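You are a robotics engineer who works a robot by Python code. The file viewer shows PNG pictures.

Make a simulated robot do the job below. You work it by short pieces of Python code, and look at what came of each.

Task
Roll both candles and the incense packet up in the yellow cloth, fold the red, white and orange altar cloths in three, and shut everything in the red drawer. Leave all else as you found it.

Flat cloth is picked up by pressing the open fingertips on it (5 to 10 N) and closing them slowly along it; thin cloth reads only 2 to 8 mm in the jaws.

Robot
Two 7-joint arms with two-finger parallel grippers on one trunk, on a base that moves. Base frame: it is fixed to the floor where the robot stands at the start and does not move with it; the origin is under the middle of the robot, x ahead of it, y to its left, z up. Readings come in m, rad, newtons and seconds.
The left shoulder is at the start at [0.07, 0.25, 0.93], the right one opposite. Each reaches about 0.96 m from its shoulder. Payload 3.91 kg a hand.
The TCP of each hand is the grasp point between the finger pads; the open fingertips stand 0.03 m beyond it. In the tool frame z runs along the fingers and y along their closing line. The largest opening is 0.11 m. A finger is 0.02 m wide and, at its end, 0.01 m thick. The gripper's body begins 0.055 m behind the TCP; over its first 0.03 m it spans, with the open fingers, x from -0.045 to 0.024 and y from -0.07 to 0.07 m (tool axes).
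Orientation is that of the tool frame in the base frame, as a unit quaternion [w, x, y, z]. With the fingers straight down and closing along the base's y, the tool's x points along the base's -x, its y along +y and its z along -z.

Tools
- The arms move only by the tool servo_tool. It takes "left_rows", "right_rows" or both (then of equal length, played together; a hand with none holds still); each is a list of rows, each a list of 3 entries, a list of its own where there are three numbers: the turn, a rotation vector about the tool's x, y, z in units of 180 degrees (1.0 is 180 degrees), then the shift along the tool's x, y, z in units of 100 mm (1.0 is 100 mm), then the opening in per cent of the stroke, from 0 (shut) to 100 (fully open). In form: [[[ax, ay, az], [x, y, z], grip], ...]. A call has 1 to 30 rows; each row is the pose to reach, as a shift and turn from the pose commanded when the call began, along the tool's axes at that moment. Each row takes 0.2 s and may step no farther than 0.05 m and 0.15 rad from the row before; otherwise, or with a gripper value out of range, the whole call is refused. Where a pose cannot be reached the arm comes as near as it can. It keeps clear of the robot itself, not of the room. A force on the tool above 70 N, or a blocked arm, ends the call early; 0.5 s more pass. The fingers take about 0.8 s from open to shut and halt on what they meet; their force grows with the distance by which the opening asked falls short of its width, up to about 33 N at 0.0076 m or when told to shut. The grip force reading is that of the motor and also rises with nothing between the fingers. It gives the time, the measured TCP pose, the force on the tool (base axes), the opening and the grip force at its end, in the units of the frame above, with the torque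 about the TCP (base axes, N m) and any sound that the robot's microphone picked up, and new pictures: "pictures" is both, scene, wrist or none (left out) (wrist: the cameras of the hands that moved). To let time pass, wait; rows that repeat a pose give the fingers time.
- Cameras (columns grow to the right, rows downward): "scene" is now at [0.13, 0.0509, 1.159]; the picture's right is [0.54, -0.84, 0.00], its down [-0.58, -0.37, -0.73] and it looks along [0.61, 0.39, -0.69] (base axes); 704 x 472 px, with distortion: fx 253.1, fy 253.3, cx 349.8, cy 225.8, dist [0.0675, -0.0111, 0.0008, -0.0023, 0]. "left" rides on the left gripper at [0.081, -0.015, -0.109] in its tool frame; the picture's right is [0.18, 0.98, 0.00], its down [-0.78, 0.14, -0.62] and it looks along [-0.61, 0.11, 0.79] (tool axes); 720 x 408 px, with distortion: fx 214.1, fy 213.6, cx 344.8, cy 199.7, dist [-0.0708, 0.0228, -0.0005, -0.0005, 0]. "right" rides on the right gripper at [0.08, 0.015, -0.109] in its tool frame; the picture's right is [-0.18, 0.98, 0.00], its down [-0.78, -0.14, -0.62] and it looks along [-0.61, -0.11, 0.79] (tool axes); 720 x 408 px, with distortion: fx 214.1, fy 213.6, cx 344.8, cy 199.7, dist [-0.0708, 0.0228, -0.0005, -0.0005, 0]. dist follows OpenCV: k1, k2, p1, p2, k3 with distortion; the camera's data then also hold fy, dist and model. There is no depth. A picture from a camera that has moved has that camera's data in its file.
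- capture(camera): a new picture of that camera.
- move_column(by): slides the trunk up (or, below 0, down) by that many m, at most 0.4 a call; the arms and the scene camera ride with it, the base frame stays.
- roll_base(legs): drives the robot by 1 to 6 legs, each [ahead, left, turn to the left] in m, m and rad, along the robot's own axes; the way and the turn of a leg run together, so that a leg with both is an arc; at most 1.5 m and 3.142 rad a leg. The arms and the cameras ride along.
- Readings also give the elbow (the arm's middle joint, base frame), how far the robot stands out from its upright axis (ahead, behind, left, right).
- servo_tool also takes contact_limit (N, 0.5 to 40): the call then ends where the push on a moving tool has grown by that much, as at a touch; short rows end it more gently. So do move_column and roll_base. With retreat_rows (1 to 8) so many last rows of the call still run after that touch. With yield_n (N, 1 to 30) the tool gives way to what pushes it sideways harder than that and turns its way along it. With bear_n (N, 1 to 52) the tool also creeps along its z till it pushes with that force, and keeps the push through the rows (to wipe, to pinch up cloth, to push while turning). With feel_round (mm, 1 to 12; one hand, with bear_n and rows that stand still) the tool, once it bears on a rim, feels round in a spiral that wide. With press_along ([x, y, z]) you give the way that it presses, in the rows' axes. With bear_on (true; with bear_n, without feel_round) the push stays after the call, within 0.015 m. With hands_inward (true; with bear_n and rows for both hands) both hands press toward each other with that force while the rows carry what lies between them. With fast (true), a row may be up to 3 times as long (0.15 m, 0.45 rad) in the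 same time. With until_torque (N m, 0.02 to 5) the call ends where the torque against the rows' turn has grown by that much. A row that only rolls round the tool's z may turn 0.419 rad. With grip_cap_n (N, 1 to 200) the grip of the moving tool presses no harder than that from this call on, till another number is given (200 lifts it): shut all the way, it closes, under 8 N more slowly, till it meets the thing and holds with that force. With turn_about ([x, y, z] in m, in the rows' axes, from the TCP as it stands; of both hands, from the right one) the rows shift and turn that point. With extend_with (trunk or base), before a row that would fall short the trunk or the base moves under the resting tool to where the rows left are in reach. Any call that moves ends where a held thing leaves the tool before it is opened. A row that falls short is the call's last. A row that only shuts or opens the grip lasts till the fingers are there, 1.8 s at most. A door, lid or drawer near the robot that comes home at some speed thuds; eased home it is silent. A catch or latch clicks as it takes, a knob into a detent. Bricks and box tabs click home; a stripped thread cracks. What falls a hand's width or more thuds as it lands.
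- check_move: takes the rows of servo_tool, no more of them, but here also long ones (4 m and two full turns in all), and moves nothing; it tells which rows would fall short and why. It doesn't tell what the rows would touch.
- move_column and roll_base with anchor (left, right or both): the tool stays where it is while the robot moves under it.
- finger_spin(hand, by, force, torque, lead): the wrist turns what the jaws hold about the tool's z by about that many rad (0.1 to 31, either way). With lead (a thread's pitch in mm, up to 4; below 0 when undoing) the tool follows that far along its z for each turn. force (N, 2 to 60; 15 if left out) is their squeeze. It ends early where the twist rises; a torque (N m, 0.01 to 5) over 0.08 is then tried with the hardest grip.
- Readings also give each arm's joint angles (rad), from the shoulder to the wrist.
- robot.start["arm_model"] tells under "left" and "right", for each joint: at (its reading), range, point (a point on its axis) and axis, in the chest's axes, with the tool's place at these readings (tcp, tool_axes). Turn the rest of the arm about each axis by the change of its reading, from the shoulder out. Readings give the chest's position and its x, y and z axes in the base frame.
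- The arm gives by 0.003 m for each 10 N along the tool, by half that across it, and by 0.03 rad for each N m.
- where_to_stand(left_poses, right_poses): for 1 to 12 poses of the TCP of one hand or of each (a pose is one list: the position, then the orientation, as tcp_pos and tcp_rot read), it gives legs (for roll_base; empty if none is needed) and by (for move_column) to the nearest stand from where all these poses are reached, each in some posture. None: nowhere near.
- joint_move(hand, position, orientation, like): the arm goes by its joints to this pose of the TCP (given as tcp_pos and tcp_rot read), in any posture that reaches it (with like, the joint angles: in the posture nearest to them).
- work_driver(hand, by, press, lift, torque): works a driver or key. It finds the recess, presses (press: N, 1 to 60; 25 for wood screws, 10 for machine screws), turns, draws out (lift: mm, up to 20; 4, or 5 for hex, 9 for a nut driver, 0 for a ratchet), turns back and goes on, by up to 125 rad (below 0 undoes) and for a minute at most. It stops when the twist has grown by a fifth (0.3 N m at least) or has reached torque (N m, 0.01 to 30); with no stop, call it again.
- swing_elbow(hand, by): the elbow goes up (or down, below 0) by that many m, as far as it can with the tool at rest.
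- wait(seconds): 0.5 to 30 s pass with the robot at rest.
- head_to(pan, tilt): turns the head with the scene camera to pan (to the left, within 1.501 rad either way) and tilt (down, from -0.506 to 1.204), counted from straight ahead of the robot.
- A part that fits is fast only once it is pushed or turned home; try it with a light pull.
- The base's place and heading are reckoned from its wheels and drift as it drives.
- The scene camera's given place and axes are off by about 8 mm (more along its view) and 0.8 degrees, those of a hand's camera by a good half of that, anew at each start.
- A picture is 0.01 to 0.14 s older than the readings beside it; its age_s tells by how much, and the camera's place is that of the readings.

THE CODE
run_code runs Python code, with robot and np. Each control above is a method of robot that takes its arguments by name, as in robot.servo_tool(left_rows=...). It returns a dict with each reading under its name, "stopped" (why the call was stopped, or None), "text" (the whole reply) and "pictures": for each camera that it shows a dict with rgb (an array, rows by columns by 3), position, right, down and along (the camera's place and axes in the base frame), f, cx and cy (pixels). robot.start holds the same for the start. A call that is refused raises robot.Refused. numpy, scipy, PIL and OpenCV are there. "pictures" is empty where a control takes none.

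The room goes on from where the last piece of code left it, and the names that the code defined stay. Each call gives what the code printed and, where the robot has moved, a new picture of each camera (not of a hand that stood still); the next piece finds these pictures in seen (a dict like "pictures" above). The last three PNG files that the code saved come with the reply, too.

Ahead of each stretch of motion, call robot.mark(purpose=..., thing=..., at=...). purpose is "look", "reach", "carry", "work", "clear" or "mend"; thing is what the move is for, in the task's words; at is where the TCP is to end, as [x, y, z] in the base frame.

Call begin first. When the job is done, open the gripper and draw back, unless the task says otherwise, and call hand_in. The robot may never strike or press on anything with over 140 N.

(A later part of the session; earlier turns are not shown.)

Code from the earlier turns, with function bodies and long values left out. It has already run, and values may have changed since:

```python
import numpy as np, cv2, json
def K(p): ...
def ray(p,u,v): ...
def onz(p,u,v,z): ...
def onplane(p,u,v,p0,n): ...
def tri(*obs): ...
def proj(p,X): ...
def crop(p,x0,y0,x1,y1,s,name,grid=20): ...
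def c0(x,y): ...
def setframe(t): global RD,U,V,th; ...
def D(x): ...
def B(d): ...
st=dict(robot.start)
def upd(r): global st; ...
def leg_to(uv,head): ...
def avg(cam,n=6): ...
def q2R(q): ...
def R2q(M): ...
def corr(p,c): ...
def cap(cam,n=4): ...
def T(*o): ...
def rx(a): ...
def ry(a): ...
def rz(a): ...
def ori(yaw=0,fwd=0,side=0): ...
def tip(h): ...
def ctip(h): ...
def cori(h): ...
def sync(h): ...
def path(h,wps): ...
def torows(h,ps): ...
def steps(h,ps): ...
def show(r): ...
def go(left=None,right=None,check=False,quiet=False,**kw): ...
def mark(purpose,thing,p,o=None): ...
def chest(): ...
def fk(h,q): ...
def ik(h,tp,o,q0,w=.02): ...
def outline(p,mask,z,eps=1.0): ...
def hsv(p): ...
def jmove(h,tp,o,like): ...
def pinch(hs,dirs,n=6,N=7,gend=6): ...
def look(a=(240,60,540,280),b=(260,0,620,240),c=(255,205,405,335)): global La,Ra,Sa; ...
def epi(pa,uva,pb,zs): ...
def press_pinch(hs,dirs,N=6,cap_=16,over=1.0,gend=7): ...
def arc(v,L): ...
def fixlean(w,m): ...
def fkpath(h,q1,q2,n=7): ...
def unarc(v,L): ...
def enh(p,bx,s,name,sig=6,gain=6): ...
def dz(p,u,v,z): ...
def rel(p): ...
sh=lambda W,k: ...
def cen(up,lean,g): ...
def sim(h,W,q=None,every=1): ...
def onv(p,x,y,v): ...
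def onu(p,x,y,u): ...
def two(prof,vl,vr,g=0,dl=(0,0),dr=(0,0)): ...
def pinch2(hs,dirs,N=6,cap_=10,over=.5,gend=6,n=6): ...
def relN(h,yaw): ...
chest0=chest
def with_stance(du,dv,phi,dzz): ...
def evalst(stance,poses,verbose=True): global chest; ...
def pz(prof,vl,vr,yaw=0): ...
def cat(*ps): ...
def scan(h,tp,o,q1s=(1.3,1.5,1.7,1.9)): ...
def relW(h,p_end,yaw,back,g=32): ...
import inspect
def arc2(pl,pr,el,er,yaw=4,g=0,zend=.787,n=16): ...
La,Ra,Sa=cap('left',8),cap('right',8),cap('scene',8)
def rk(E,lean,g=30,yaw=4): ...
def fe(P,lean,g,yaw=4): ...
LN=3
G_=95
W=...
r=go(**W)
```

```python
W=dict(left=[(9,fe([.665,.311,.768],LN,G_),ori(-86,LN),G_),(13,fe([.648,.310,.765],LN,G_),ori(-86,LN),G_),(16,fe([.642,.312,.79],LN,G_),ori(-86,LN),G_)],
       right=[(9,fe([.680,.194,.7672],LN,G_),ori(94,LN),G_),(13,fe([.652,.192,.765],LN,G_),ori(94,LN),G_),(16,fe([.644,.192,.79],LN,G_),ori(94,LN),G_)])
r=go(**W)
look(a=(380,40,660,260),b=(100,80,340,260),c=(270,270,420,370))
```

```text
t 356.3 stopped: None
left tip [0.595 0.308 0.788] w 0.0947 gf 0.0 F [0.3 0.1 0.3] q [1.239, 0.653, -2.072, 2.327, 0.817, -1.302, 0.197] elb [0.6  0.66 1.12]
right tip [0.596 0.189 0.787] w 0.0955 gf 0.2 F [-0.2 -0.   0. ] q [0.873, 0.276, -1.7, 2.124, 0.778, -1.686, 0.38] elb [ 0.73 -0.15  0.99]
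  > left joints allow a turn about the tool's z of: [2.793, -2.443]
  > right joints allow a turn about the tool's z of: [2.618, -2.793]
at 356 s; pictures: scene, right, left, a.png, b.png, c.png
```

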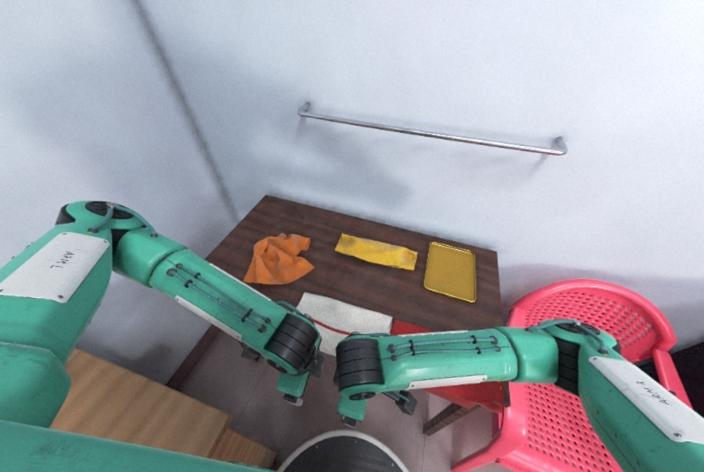

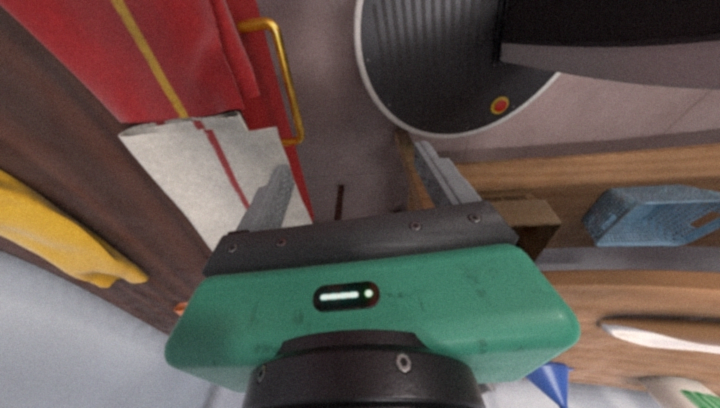

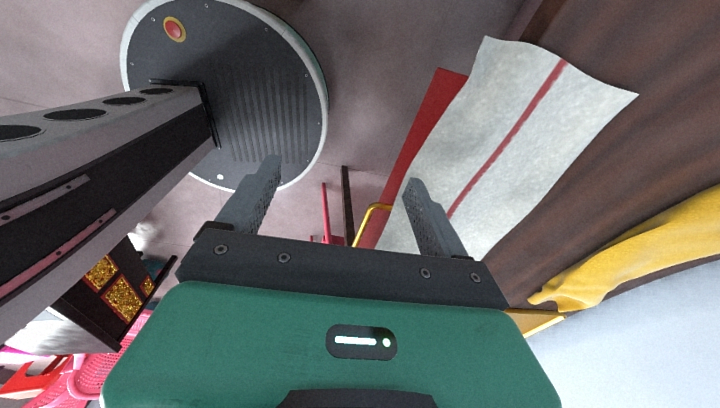

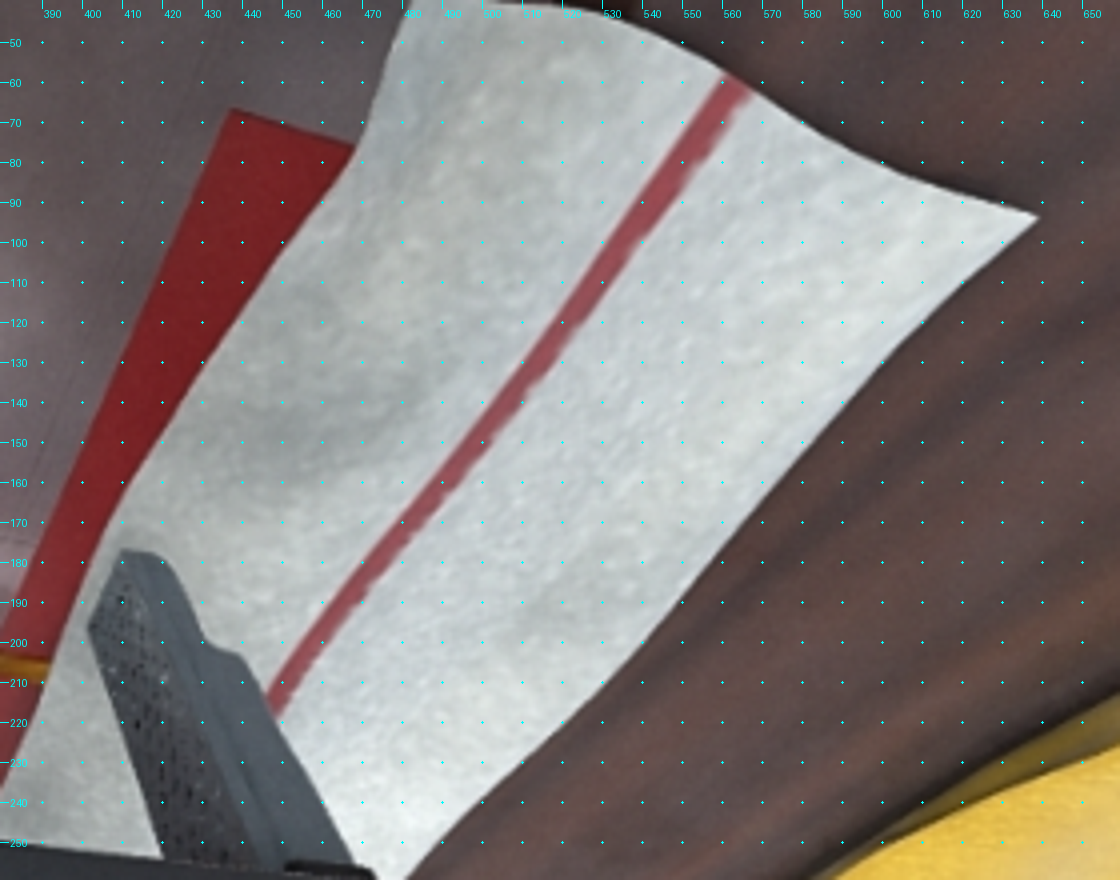

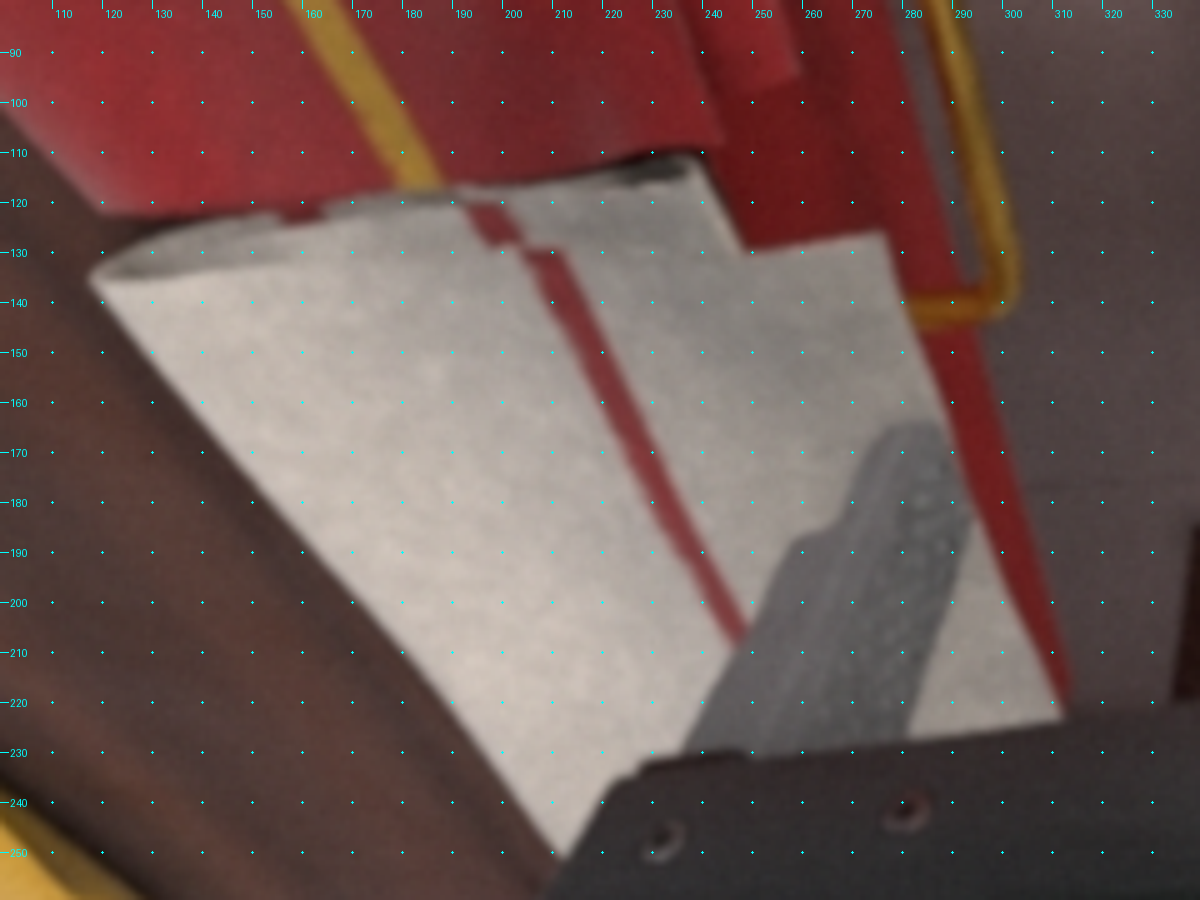

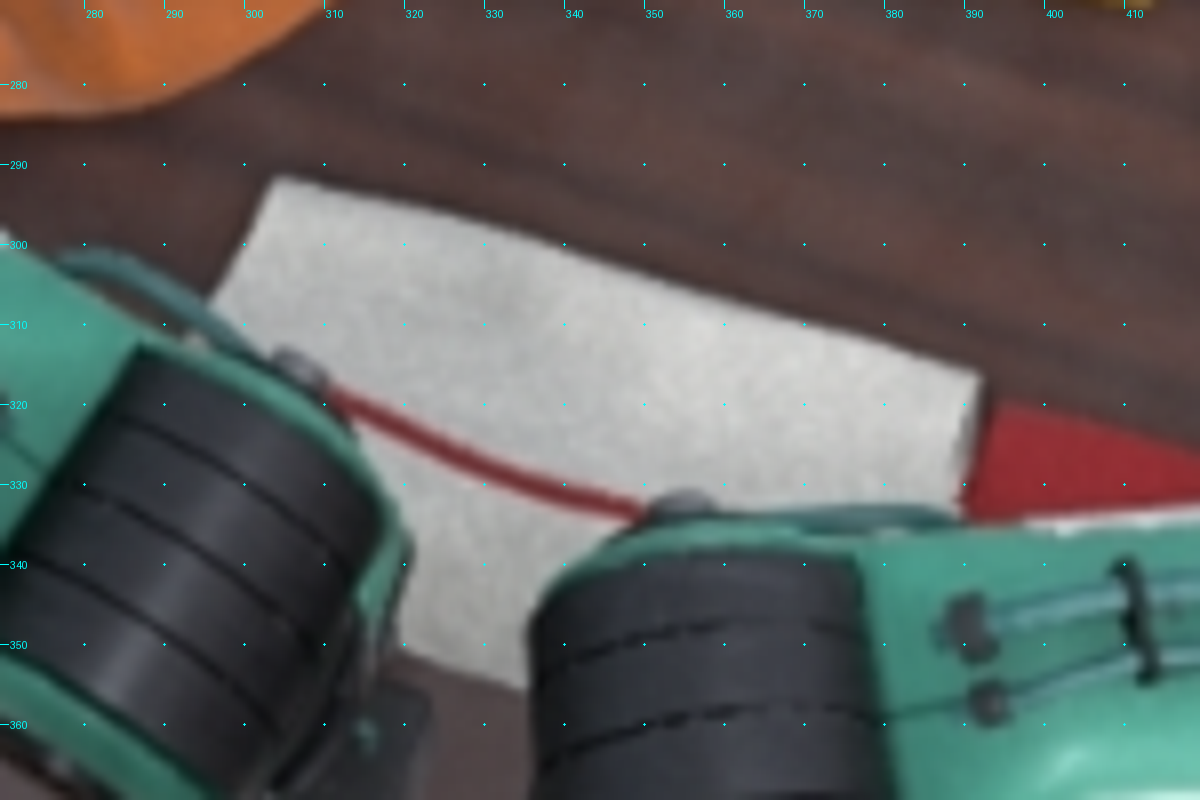

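```python
for n,p,z,pts in(('L hem',La,.76,[(484,37),(468,76),(430,130),(402,175),(385,235)]),('L stripe',La,.768,[(563,60),(512,132),(449,215)]),('L far',La,.775,[(639,93),(570,163),(483,258)]),
  ('R hem',Ra,.762,[(276,126),(292,175),(312,222)]),('R stripe',Ra,.768,[(207,130),(247,207)]),('R inner stripe',Ra,.766,[(196,122)]),('R low stripe',Ra,.762,[(160,122)]),('R far',Ra,.774,[(118,136),(212,251)]),('R near',Ra,.762,[(239,111),(249,130)]),
  ('S hem',Sa,.76,[(320,351),(335,355.5)]),('S far',Sa,.774,[(303.5,291.5),(345,302.5),(392,316.5)]),('orange',Sa,.762,[(243,281),(260,283),(280,283.5),(290,281.5),(302,275),(314,267),(303,257),(296,256),(307,250),(310,238),(253,258)])):
    print(n,[dz(p,*x,z).tolist() for x in pts])
print(T((Sa,303.5,291.5),(La,639,93)),T((Sa,392,316.5),(Ra,118,136)))
crop(cap('scene',12),232,222,324,294,12,'c.png',10)
```

```text
L hem [[0.6643, 0.415, 0.76], [0.667, 0.3922, 0.76], [0.6585, 0.3491, 0.76], [0.6531, 0.3041, 0.76], [0.6668, 0.225, 0.76]]
L stripe [[0.7208, 0.4174, 0.768], [0.7218, 0.3668, 0.768], [0.7181, 0.2744, 0.768]]
L far [[0.7852, 0.4131, 0.775], [0.789, 0.3579, 0.775], [0.7968, 0.2234, 0.775]]
R hem [[0.6561, 0.1651, 0.762], [0.6554, 0.2141, 0.762], [0.6494, 0.279, 0.762]]
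R stripe [[0.7148, 0.1597, 0.768], [0.7143, 0.2464, 0.768]]
R inner stripe [[0.7227, 0.1525, 0.766]]
R low stripe [[0.7599, 0.1495, 0.762]]
R far [[0.7956, 0.1537, 0.774], [0.7921, 0.3138, 0.774]]
R near [[0.6833, 0.1494, 0.762], [0.681, 0.1658, 0.762]]
S hem [[0.6535, 0.3059, 0.76], [0.6563, 0.2655, 0.76]]
S far [[0.7846, 0.4175, 0.774], [0.7924, 0.2881, 0.774], [0.7973, 0.1501, 0.774]]
orange [[0.7626, 0.6152, 0.762], [0.7732, 0.562, 0.762], [0.7915, 0.5031, 0.762], [0.8078, 0.4774, 0.762], [0.8414, 0.4529, 0.762], [0.8821, 0.4297, 0.762], [0.9071, 0.4823, 0.762], [0.903, 0.5066, 0.762], [0.9391, 0.4829, 0.762], [0.9932, 0.4972, 0.762], [0.8483, 0.638, 0.762]]
(array([0.782, 0.414, 0.778]), [0.0017, 0.0017]) (array([0.796, 0.152, 0.774]), [0.002, 0.002])
at 356 s; pictures: c.png
```

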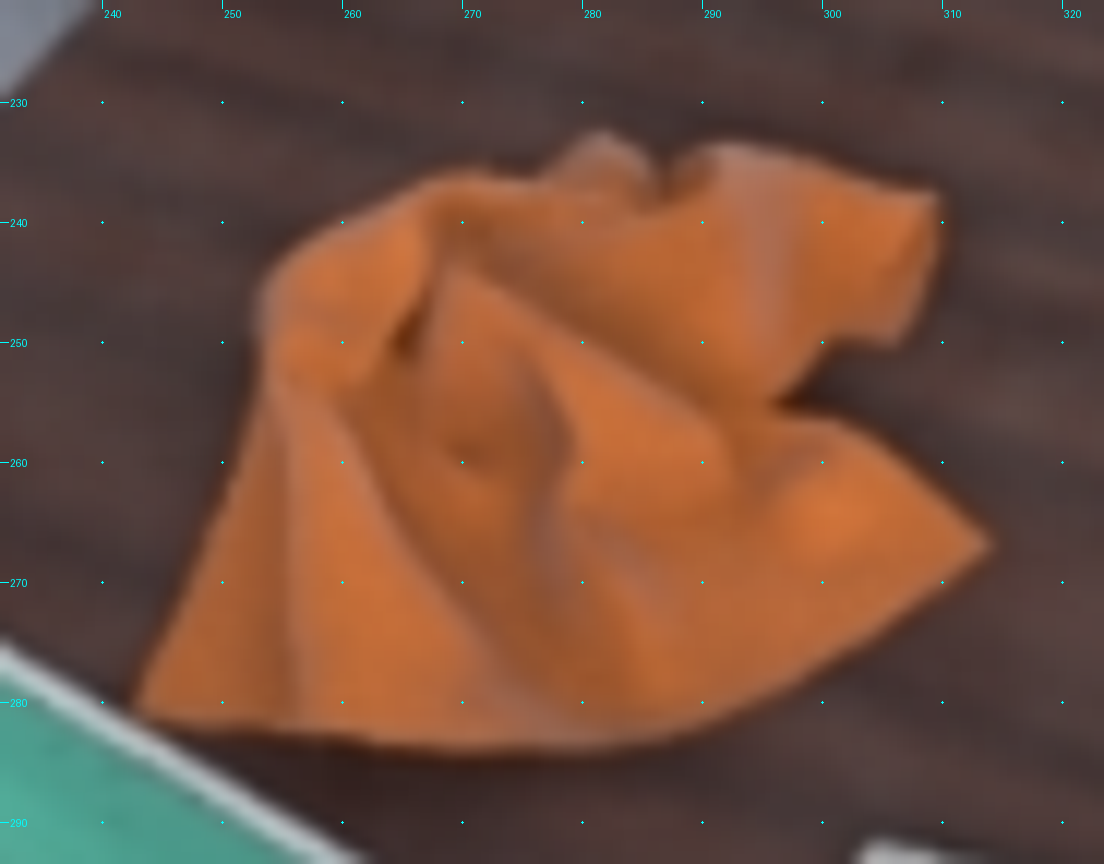

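```python
print(D([*st['robot x, y, heading'][:2],0]),st['robot x, y, heading'],st['chest position'])
```

```text
[0.313 0.121 0.   ] [0.263, 0.2081, 0.462] [0.2657, 0.2104, 1.2399]
at 356 s; pictures: none, as the robot has not moved
```

```python
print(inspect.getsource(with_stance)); print(chest0)
pin=dict(left=[((.7885,.5916,.764),ori(-79))],right=[((.868,.462,.763),ori(150))])
prof=[(.9,.95,15),(.97,1.14,50),(.85,1.08,40),(.75,1.02,15),(.67,.95,0),(.70,.87,-29),(.76,.785,-46),(.91,.764,0),(.8,.85,18),(.72,.787,46)]
for stc in[(0,0,25,0.04),(.03,0,28,.04),(.04,0,30,.04),(.04,0,30,.07),(.05,.02,32,.05),(.05,0,35,.05)]:
    print(stc,evalst(stc,cat(pin,pz(prof,.675,.468))))
```

```text
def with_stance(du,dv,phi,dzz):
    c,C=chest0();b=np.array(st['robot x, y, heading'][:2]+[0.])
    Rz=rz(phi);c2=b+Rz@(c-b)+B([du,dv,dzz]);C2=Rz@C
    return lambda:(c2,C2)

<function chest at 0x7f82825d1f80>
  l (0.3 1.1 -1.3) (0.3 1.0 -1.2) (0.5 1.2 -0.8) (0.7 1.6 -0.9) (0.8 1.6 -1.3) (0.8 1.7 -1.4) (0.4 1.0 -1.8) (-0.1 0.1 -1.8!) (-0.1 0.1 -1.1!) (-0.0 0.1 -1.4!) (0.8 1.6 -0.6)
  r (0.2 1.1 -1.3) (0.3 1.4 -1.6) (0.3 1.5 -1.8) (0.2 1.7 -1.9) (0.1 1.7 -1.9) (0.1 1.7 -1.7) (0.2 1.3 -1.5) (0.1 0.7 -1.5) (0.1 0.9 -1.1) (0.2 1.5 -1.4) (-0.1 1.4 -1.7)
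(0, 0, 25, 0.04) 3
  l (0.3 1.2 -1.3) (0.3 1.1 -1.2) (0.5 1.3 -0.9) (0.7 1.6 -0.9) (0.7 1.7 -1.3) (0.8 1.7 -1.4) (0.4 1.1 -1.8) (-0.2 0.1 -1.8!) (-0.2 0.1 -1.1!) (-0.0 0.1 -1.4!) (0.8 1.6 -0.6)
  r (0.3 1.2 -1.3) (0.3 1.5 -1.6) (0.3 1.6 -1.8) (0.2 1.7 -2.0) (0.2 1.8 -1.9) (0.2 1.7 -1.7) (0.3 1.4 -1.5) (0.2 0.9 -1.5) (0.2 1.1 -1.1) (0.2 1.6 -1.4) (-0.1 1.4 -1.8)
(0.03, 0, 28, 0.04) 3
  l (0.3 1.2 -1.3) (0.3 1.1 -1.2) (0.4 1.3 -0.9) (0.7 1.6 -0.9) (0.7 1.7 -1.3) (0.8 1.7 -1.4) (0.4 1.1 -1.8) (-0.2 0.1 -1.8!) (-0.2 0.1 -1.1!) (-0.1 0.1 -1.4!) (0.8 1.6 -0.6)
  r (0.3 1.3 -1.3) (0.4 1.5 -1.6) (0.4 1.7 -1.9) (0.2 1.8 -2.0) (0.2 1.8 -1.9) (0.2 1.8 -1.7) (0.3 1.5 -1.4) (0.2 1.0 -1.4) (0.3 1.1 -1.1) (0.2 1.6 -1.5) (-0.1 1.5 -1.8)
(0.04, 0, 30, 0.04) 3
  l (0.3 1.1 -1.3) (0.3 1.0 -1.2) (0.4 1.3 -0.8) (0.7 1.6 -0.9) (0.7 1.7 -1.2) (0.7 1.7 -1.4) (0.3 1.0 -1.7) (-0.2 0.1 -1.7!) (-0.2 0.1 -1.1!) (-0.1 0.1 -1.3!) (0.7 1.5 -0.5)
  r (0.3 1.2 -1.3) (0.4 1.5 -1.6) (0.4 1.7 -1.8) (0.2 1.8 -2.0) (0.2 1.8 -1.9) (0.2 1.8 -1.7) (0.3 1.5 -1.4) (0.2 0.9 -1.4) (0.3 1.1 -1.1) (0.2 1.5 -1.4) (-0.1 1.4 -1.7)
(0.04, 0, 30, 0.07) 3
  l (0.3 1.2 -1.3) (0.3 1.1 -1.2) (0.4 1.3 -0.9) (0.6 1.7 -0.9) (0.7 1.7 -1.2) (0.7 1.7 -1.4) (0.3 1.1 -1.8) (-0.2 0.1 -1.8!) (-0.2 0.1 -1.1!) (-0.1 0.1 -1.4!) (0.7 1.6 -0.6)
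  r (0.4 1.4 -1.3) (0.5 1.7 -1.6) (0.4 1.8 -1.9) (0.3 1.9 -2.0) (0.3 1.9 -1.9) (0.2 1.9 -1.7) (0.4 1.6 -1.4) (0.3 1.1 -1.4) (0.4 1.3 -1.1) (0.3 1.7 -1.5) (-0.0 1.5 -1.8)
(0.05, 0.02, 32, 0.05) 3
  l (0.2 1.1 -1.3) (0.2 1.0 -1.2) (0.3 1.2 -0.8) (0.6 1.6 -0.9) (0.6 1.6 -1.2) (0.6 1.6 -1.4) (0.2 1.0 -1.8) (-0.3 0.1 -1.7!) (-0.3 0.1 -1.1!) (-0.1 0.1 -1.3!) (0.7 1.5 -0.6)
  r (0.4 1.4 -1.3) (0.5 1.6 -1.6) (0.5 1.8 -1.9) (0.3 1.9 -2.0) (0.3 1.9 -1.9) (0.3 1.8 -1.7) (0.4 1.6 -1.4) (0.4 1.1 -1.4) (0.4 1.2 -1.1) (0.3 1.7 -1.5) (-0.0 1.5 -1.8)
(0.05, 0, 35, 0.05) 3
at 356 s; pictures: none, as the robot has not moved
```

```python
prof=[(.9,.95,15),(.97,1.14,50),(.85,1.08,40),(.75,1.02,15),(.67,.95,0),(.70,.87,-25),(.76,.785,-40),(.91,.764,0),(.8,.85,18),(.72,.787,46)]
for stc in[(.03,0,12,-.03),(.05,0,15,-.03),(.05,0,18,-.03),(.06,0.02,15,0),(.07,.03,12,0),(.07,.03,18,0)]:
    print(stc);print(evalst(stc,cat(pin,pz(prof,.67,.465))))
crop(cap('scene',4),0,230,360,472,3,'c.png',20)
```

```text
(0.03, 0, 12, -0.03)
  l (0.8 1.6 -1.3) (0.8 1.4 -1.3) (0.9 1.6 -1.0) (1.1 1.9 -1.0) (1.2 1.9 -1.4) (1.2 2.0 -1.5) (0.9 1.6 -1.8) (0.5 1.0 -1.9) (0.5 1.0 -1.3) (1.0 1.7 -1.1) (1.3 1.9 -0.4)
  r (-0.1 1.0 -1.4) (-0.1 1.2 -1.7) (-0.1 1.3 -1.8) (-0.1 1.5 -2.0) (-0.2 1.5 -2.0) (-0.2 1.6 -1.8) (-0.1 1.3 -1.6) (-0.2 0.8 -1.6) (-0.1 0.8 -1.3) (-0.1 1.4 -1.5) (-0.4 1.4 -1.8)
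0
(0.05, 0, 15, -0.03)
  l (0.8 1.6 -1.3) (0.8 1.5 -1.3) (0.9 1.6 -1.0) (1.1 1.9 -1.0) (1.1 1.9 -1.4) (1.2 2.0 -1.5) (0.9 1.6 -1.8) (0.5 1.0 -1.9) (0.5 1.0 -1.3) (1.0 1.7 -1.1) (1.3 2.0 -0.4)
  r (-0.0 1.1 -1.5) (0.0 1.3 -1.7) (0.0 1.4 -1.8) (-0.1 1.6 -2.0) (-0.1 1.6 -2.0) (-0.1 1.6 -1.8) (-0.0 1.4 -1.6) (-0.1 0.9 -1.6) (-0.0 1.0 -1.3) (-0.1 1.5 -1.5) (-0.3 1.4 -1.8)
0
(0.05, 0, 18, -0.03)
  l (0.7 1.6 -1.3) (0.7 1.4 -1.3) (0.8 1.6 -1.0) (1.0 1.8 -1.0) (1.1 1.9 -1.4) (1.1 1.9 -1.5) (0.8 1.5 -1.8) (0.4 0.9 -1.9) (0.4 0.9 -1.3) (0.9 1.7 -1.1) (1.2 1.9 -0.4)
  r (0.1 1.2 -1.5) (0.1 1.4 -1.7) (0.1 1.5 -1.8) (-0.0 1.6 -2.0) (-0.1 1.6 -2.0) (-0.1 1.7 -1.8) (0.0 1.4 -1.6) (0.0 1.0 -1.5) (0.0 1.1 -1.3) (-0.0 1.5 -1.5) (-0.3 1.5 -1.8)
0
(0.06, 0.02, 15, 0)
  l (0.7 1.6 -1.3) (0.8 1.5 -1.3) (0.9 1.7 -0.9) (1.1 2.0 -1.0) (1.2 2.0 -1.3) (1.2 2.0 -1.5) (0.9 1.6 -1.7) (0.5 1.0 -1.8) (0.5 1.0 -1.3) (1.0 1.8 -1.0) (1.2 1.9 -0.4)
  r (0.0 1.2 -1.4) (0.1 1.4 -1.7) (0.1 1.5 -1.8) (-0.0 1.7 -2.0) (-0.1 1.7 -2.0) (-0.1 1.7 -1.8) (0.0 1.4 -1.6) (-0.0 1.0 -1.5) (0.0 1.0 -1.2) (-0.0 1.5 -1.5) (-0.3 1.5 -1.8)
0
(0.07, 0.03, 12, 0)
  l (0.8 1.7 -1.2) (0.9 1.6 -1.2) (1.0 1.8 -0.9) (1.2 2.0 -1.0) (1.3 2.1 -1.3) (1.3 2.1 -1.4) (1.0 1.7 -1.7) (0.6 1.1 -1.8) (0.6 1.2 -1.2) (1.1 1.9 -1.0) (1.3 2.0 -0.4)
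  r (-0.0 1.2 -1.4) (0.0 1.4 -1.7) (0.0 1.5 -1.8) (-0.1 1.7 -2.0) (-0.1 1.7 -2.0) (-0.1 1.7 -1.8) (-0.0 1.4 -1.6) (-0.1 1.0 -1.5) (-0.0 1.0 -1.2) (-0.1 1.5 -1.5) (-0.4 1.5 -1.8)
0
(0.07, 0.03, 18, 0)
  l (0.7 1.6 -1.3) (0.7 1.5 -1.3) (0.8 1.7 -0.9) (1.0 2.0 -1.0) (1.1 2.0 -1.3) (1.1 2.0 -1.5) (0.8 1.6 -1.7) (0.4 1.0 -1.8) (0.4 1.0 -1.3) (0.9 1.8 -1.1) (1.2 2.0 -0.4)
  r (0.1 1.3 -1.4) (0.2 1.5 -1.7) (0.1 1.6 -1.9) (0.0 1.8 -2.0) (-0.0 1.8 -2.0) (-0.0 1.8 -1.8) (0.1 1.5 -1.5) (0.1 1.1 -1.5) (0.1 1.2 -1.2) (0.0 1.6 -1.5) (-0.3 1.5 -1.8)
0
at 356 s; pictures: c.png
```

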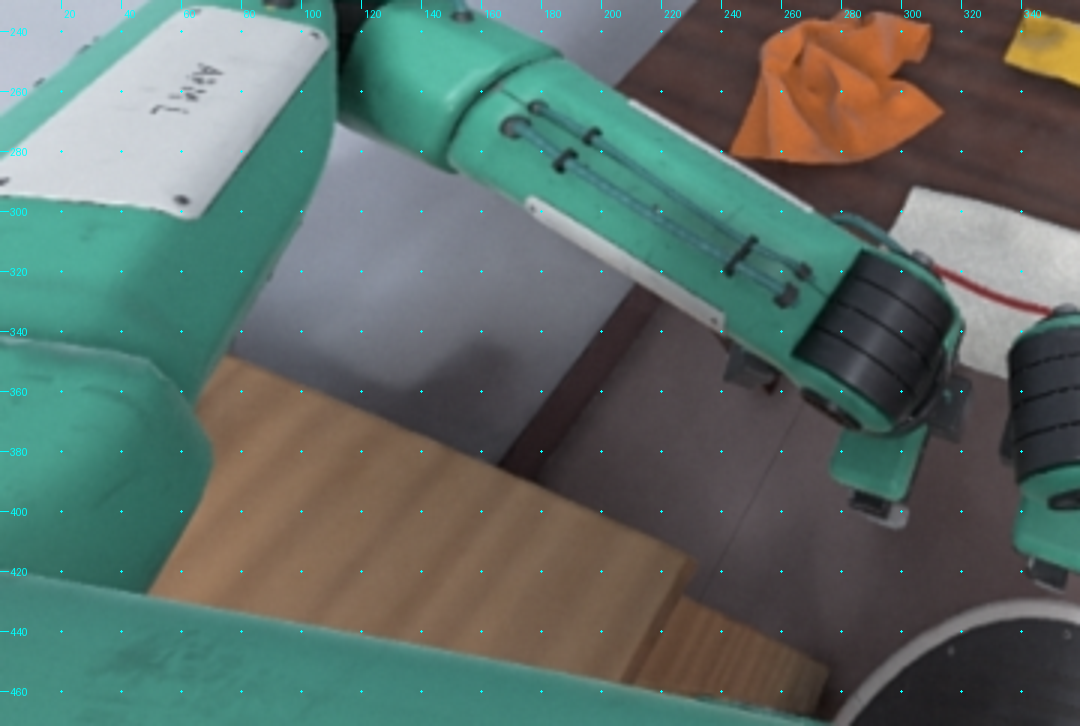

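```python
S=cap('scene',4)
print('wall foot',dz(S,178,388,0),dz(S,218,330,0),'skirting top',dz(S,166,384,.08),dz(S,212,324,.08))
for z in(.4,.5,.6,.72,.76): print(z,dz(S,231,417,z),dz(S,76,348,z),dz(S,277,452,z),dz(S,228,429,z))
for stc in[(.05,0,16,-.02)]:
    chest=with_stance(*stc)
    try:
        P=cat(pin,pz(prof,.67,.465))
        for h in P:
            q=np.array([1.3,.5,-1.6,1.7,.5,-1.4,0])
            for tp,o in P[h]:
                q,e,el=ik(h,tp,o,np.r_[1.3,q[1],-1.6,q[3:]]);print(h[0],tp,el,q.round(2))
    finally: chest=chest0
```

```text
wall foot [0.504 1.033 0.   ] [0.785 1.042 0.   ] skirting top [0.498 1.048 0.08 ] [0.783 1.046 0.08 ]
0.4 [0.481 0.571 0.4  ] [0.484 1.249 0.4  ] [0.455 0.385 0.4  ] [0.453 0.56  0.4  ]
0.5 [0.479 0.533 0.5  ] [0.482 1.147 0.5  ] [0.455 0.364 0.5  ] [0.454 0.523 0.5  ]
0.6 [0.476 0.495 0.6  ] [0.479 1.045 0.6  ] [0.456 0.344 0.6  ] [0.454 0.486 0.6  ]
0.72 [0.474 0.449 0.72 ] [0.477 0.922 0.72 ] [0.456 0.319 0.72 ] [0.455 0.441 0.72 ]
0.76 [0.473 0.434 0.76 ] [0.476 0.881 0.76 ] [0.456 0.311 0.76 ] [0.455 0.426 0.76 ]
l (0.7885, 0.5916, 0.764) [0.459 0.726 1.086] [ 1.12  0.74 -1.53  1.59  1.22 -1.31 -0.94]
l (0.9, 0.67, 0.95) [0.479 0.74  1.174] [ 1.41  0.75 -1.47  1.45  1.39 -1.29 -1.32]
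l (0.97, 0.67, 1.14) [0.449 0.755 1.207] [ 1.5   0.84 -1.31  1.59  1.25 -0.94 -1.22]
l (0.85, 0.67, 1.08) [0.355 0.775 1.212] [ 1.51  1.08 -1.43  1.87  1.32 -1.01 -1.17]
l (0.75, 0.67, 1.02) [0.338 0.776 1.217] [ 1.54  1.12 -1.5   1.92  1.48 -1.37 -1.22]
l (0.67, 0.67, 0.95) [0.316 0.776 1.197] [ 1.43  1.17 -1.54  1.97  1.48 -1.5  -1.23]
l (0.7, 0.67, 0.87) [0.443 0.752 1.159] [ 1.35  0.84 -1.64  1.55  1.55 -1.75 -1.29]
l (0.76, 0.67, 0.785) [0.56  0.671 1.097] [ 1.23  0.46 -1.69  0.94  1.52 -1.87 -1.51]
l (0.91, 0.67, 0.764) [0.555 0.672 1.09 ] [ 1.2   0.47 -1.52  0.96  1.36 -1.29 -1.51]
l (0.8, 0.67, 0.85) [0.383 0.764 1.142] [ 1.23  0.98 -1.53  1.72  1.23 -1.06 -1.22]
l (0.72, 0.67, 0.787) [0.245 0.755 1.113] [ 0.71  1.25 -1.36  1.92  0.47 -0.4  -0.77]
r (0.868, 0.462, 0.763) [0.85  0.097 1.041] [ 1.1   0.01 -1.49  1.12  1.11 -1.44 -1.05]
r (0.9, 0.465, 0.95) [0.883 0.099 1.123] [ 1.32  0.04 -1.38  1.36  1.02 -1.73  0.12]
r (0.97, 0.465, 1.14) [0.89  0.106 1.264] [ 1.68  0.03 -1.55  1.44  0.82 -1.82  0.16]
r (0.85, 0.465, 1.08) [0.876 0.136 1.222] [ 1.57 -0.05 -1.5   1.59  0.93 -1.96  0.37]
r (0.75, 0.465, 1.02) [0.859 0.147 1.141] [ 1.36 -0.1  -1.34  1.61  1.12 -1.96  0.46]
r (0.67, 0.465, 0.95) [0.842 0.147 1.088] [ 1.22 -0.12 -1.38  1.63  1.23 -1.81  0.55]
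r (0.7, 0.465, 0.87) [0.846 0.1   1.037] [ 1.09 -0.01 -1.35  1.39  1.48 -1.59  0.22]
r (0.76, 0.465, 0.785) [0.833 0.108 1.023] [ 1.05 -0.04 -1.41  0.94  1.73 -1.54 -0.21]
r (0.91, 0.465, 0.764) [0.866 0.116 1.099] [ 1.27 -0.02 -1.76  0.98  1.41 -1.26 -0.07]
r (0.8, 0.465, 0.85) [0.87  0.131 1.14 ] [ 1.38 -0.05 -1.78  1.48  1.11 -1.5   0.49]
r (0.72, 0.465, 0.787) [0.785 0.206 1.082] [ 1.22 -0.32 -2.04  1.43  0.71 -1.78  0.82]
at 356 s; pictures: none, as the robot has not moved
```

```python
PHI=16;DU=.05
c0=D([*st['robot x, y, heading'][:2],0])
def pre(p): return c0+rz(-PHI)@(np.array(p)-c0-[DU,0,0])
pl=pre([.785,.592,.88]);pr=pre([.862,.455,.88]);print(pl,pr)
W=dict(left=[(4,[.63,.325,.85],ori(-88,5),70),(13,pl,ori(-79-PHI),36)],right=[(4,[.64,.195,.85],ori(104,5),70),(13,pr,ori(150-PHI),36)])
for h in W: sim(h,W[h],every=4)
go(**W,check=True)
```

```text
[0.848 0.457 0.88 ] [0.885 0.304 0.88 ]
l 4 [0.63  0.325 0.85 ] [ 1.392  0.728 -2.007  2.379  0.97  -1.303  0.071] 0.0 elb [0.597 0.679 1.177] wr [0.611 0.325 1.069]
l 8 [0.736 0.388 0.87 ] [ 1.514  0.816 -1.951  2.115  1.261 -1.214 -0.393] 0.0 elb [0.576 0.702 1.217] wr [0.725 0.388 1.09 ]
l 12 [0.842 0.453 0.88 ] [ 1.54   0.782 -1.901  1.751  1.477 -1.221 -0.825] 0.0 elb [0.587 0.694 1.225] wr [0.84  0.453 1.1  ]
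r 4 [0.64  0.195 0.85 ] [ 1.016  0.27  -1.617  2.144  0.935 -1.735  0.195] 0.0 elb [ 0.766 -0.144  1.033] wr [0.621 0.195 1.069]
r 8 [0.76  0.244 0.87 ] [ 1.151  0.234 -1.525  1.817  1.113 -1.62  -0.316] 0.0 elb [ 0.791 -0.125  1.08 ] wr [0.749 0.243 1.09 ]
r 12 [0.878 0.301 0.88 ] [ 1.242  0.081 -1.483  1.34   1.229 -1.55  -0.863] 0.0 elb [ 0.8   -0.062  1.112] wr [0.876 0.3   1.1  ]
left steps 0.039 0.017
right steps 0.041 0.059
every row is in reach
at 356 s; pictures: scene
```

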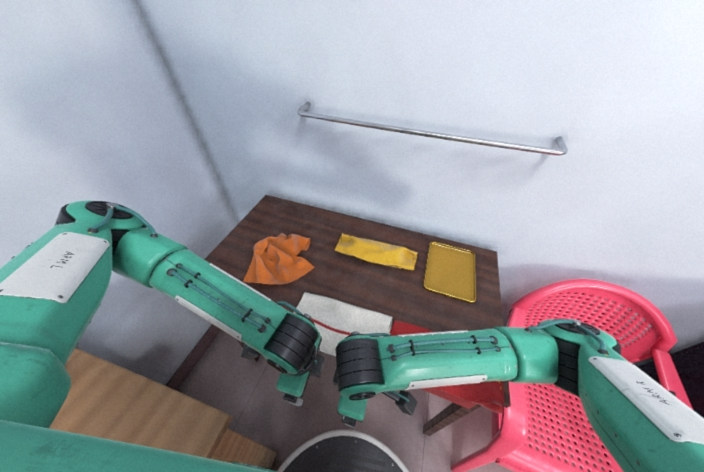

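```python
W=dict(left=[(4,[.63,.325,.85],ori(-88,5),70),(13,pl,ori(-82-PHI),36)],right=[(4,[.64,.195,.85],ori(104,5),70),(13,pr,ori(143-PHI),36)])
mark('reach','orange cloth',[.7885,.5916,.764],ori(-82))
r=go(**W,quiet=True);print(r['stopped'])
hd=st['robot x, y, heading'][2]+np.radians(PHI)
r=upd(robot.roll_base(legs=[leg_to((c0[0]+DU,c0[1]),hd)]));sync('left');sync('right');show(r)
print(D([*st['robot x, y, heading'][:2],0]),st['robot x, y, heading'],st['chest position'])
look(a=(220,0,620,260),b=(160,0,520,260),c=(260,190,460,340))
```

```text
None
t 360.9 stopped: None
left tip [0.787 0.59  0.881] w 0.0359 gf 0.0 F [-0.1  0.1  0.3] q [1.548, 0.777, -1.901, 1.738, 1.487, -1.232, -0.895] elb [0.47 0.75 1.23]
right tip [0.863 0.453 0.88 ] w 0.0355 gf 0.1 F [0.3 0.1 0.3] q [1.243, 0.075, -1.471, 1.323, 1.229, -1.559, -0.812] elb [0.88 0.08 1.11]
[0.36  0.122 0.   ] [0.3086, 0.2227, 0.743] [0.3134, 0.227, 1.2404]
at 361 s; pictures: scene, right, left, a.png, b.png, c.png
```

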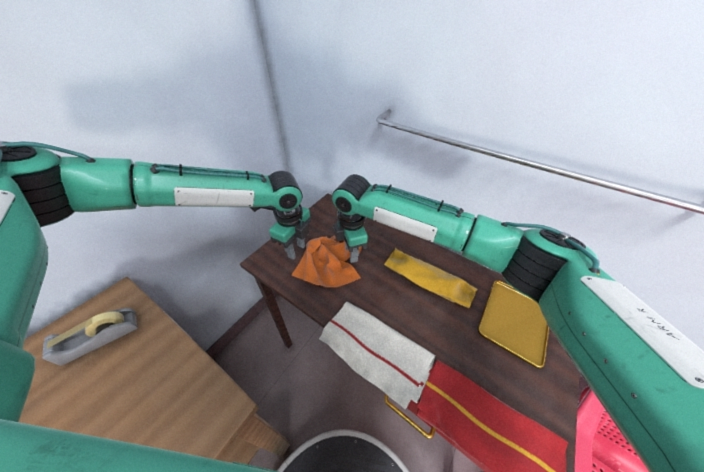

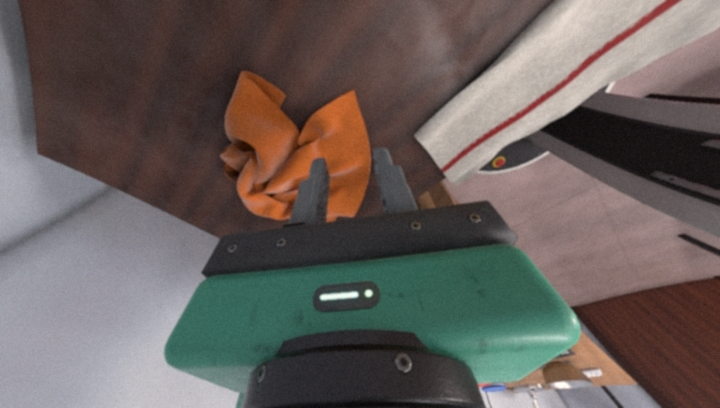

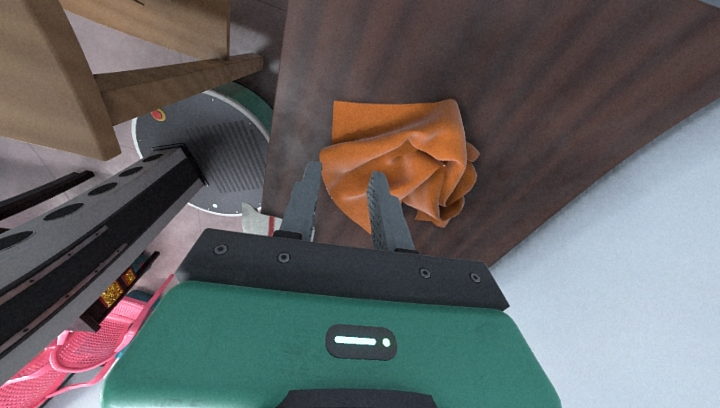

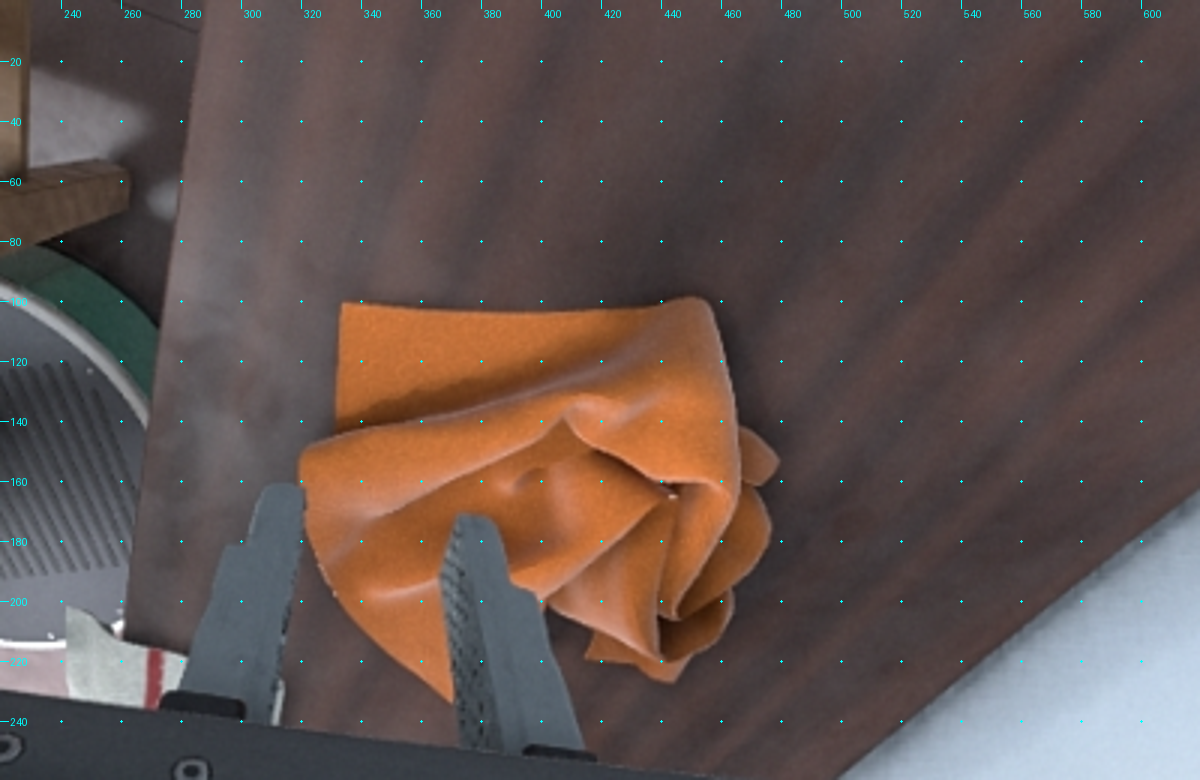

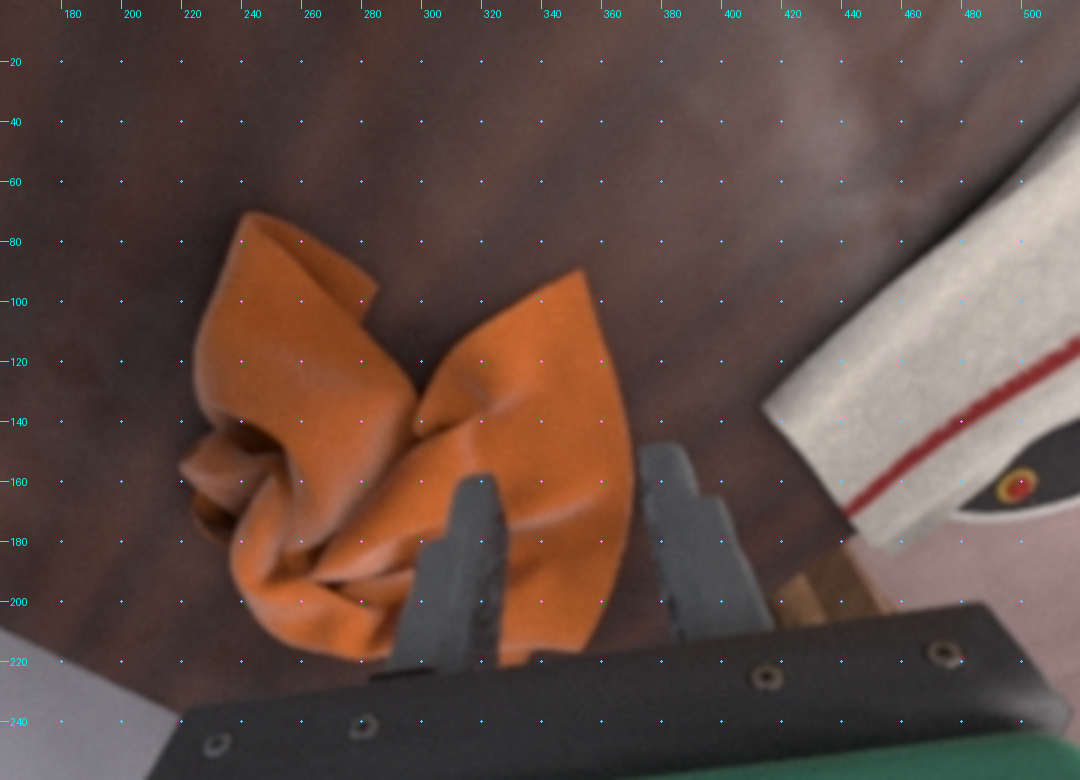

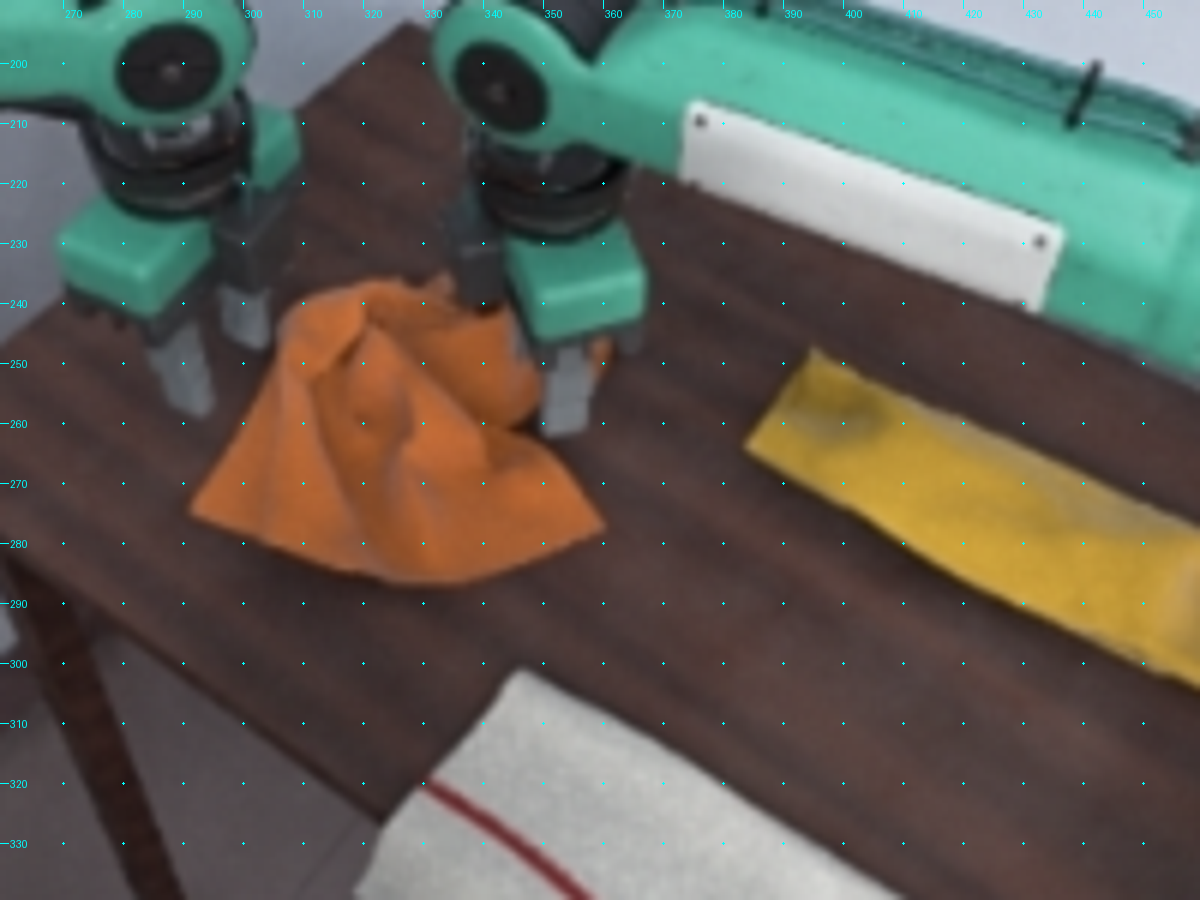

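```python
for n,p,z,pts in(('L corner',La,.762,[(333.5,100.5),(331,140),(380,103.5),(360,133)]),('desk edge',La,.76,[(285,20),(275,100),(262,205)]),('R corner',Ra,.762,[(353.5,89),(364,120),(370,150),(320,107),(305,120)]),('white far',Ra,.778,[(413.5,135)]),('S',Sa,.762,[(291,275),(360.3,277)]),('S white',Sa,.778,[(346,300.5)])):
    print(n,[dz(p,*x,z).tolist() for x in pts])
print(T((Sa,291,275),(La,333.5,100.5)),T((Sa,360.3,277),(Ra,353.5,89)),T((Sa,346,300.5),(Ra,413.5,135)))
print('wave',T((Sa,303,279.5),(La,320,152)),T((Sa,321,285.5),(La,329,189)),T((Sa,321,285.5),(Ra,367,163)))
```

```text
L corner [[0.7676, 0.6124, 0.762], [0.7779, 0.5665, 0.762], [0.8187, 0.626, 0.762], [0.8092, 0.5863, 0.762]]
desk edge [[0.7028, 0.6681, 0.76], [0.7038, 0.5922, 0.76], [0.704, 0.4303, 0.76]]
R corner [[0.8766, 0.4277, 0.762], [0.8426, 0.4449, 0.762], [0.8081, 0.4682, 0.762], [0.8928, 0.4691, 0.762], [0.8971, 0.4938, 0.762]]
white far [[0.7896, 0.4141, 0.778]]
S [[0.7625, 0.6143, 0.762], [0.8842, 0.428, 0.762]]
S white [[0.7851, 0.4136, 0.778]]
(array([0.765, 0.614, 0.762]), [0.0027, 0.0027]) (array([0.878, 0.426, 0.772]), [0.0009, 0.0009]) (array([0.787, 0.415, 0.773]), [0.0003, 0.0003])
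wave (array([0.766, 0.559, 0.785]), [0.0029, 0.0029]) (array([0.789, 0.505, 0.775]), [0.0057, 0.0057]) (array([0.79 , 0.5  , 0.755]), [0.0128, 0.0128])
at 361 s; pictures: none, as the robot has not moved
```

```python
oL1=ori(-76);oR1=ori(149)
W=dict(left=[(7,[.791,.599,.778],oL1,32)],right=[(7,[.869,.4556,.780],oR1,32)])
for h in W: sim(h,W[h],every=7)
r=go(**W)
look(a=(280,80,460,230),b=(260,70,440,220),c=None)
```

```text
l 7 [0.791 0.599 0.778] [ 1.384  0.706 -1.943  1.567  1.412 -1.08  -0.844] 0.0 elb [0.494 0.732 1.175] wr [0.791 0.599 0.998]
r 7 [0.869 0.456 0.78 ] [ 1.133  0.023 -1.551  1.137  1.165 -1.4   -1.01 ] 0.0 elb [0.858 0.092 1.071] wr [0.869 0.456 1.   ]
t 362.8 stopped: None
left tip [0.792 0.599 0.777] w 0.0329 gf 0.1 F [-0.2  0.3  0.5] q [1.384, 0.709, -1.939, 1.58, 1.401, -1.084, -0.833] elb [0.49 0.73 1.18]
right tip [0.869 0.456 0.78 ] w 0.0326 gf 0.1 F [ 0.4 -0.1  0.5] q [1.126, 0.031, -1.539, 1.157, 1.148, -1.41, -1.0] elb [0.86 0.09 1.07]
  > left joints allow a turn about the tool's z of: [2.094, -3.84]
  > right joints allow a turn about the tool's z of: [4.363, -1.92]
at 363 s; pictures: scene, right, left, a.png, b.png
```

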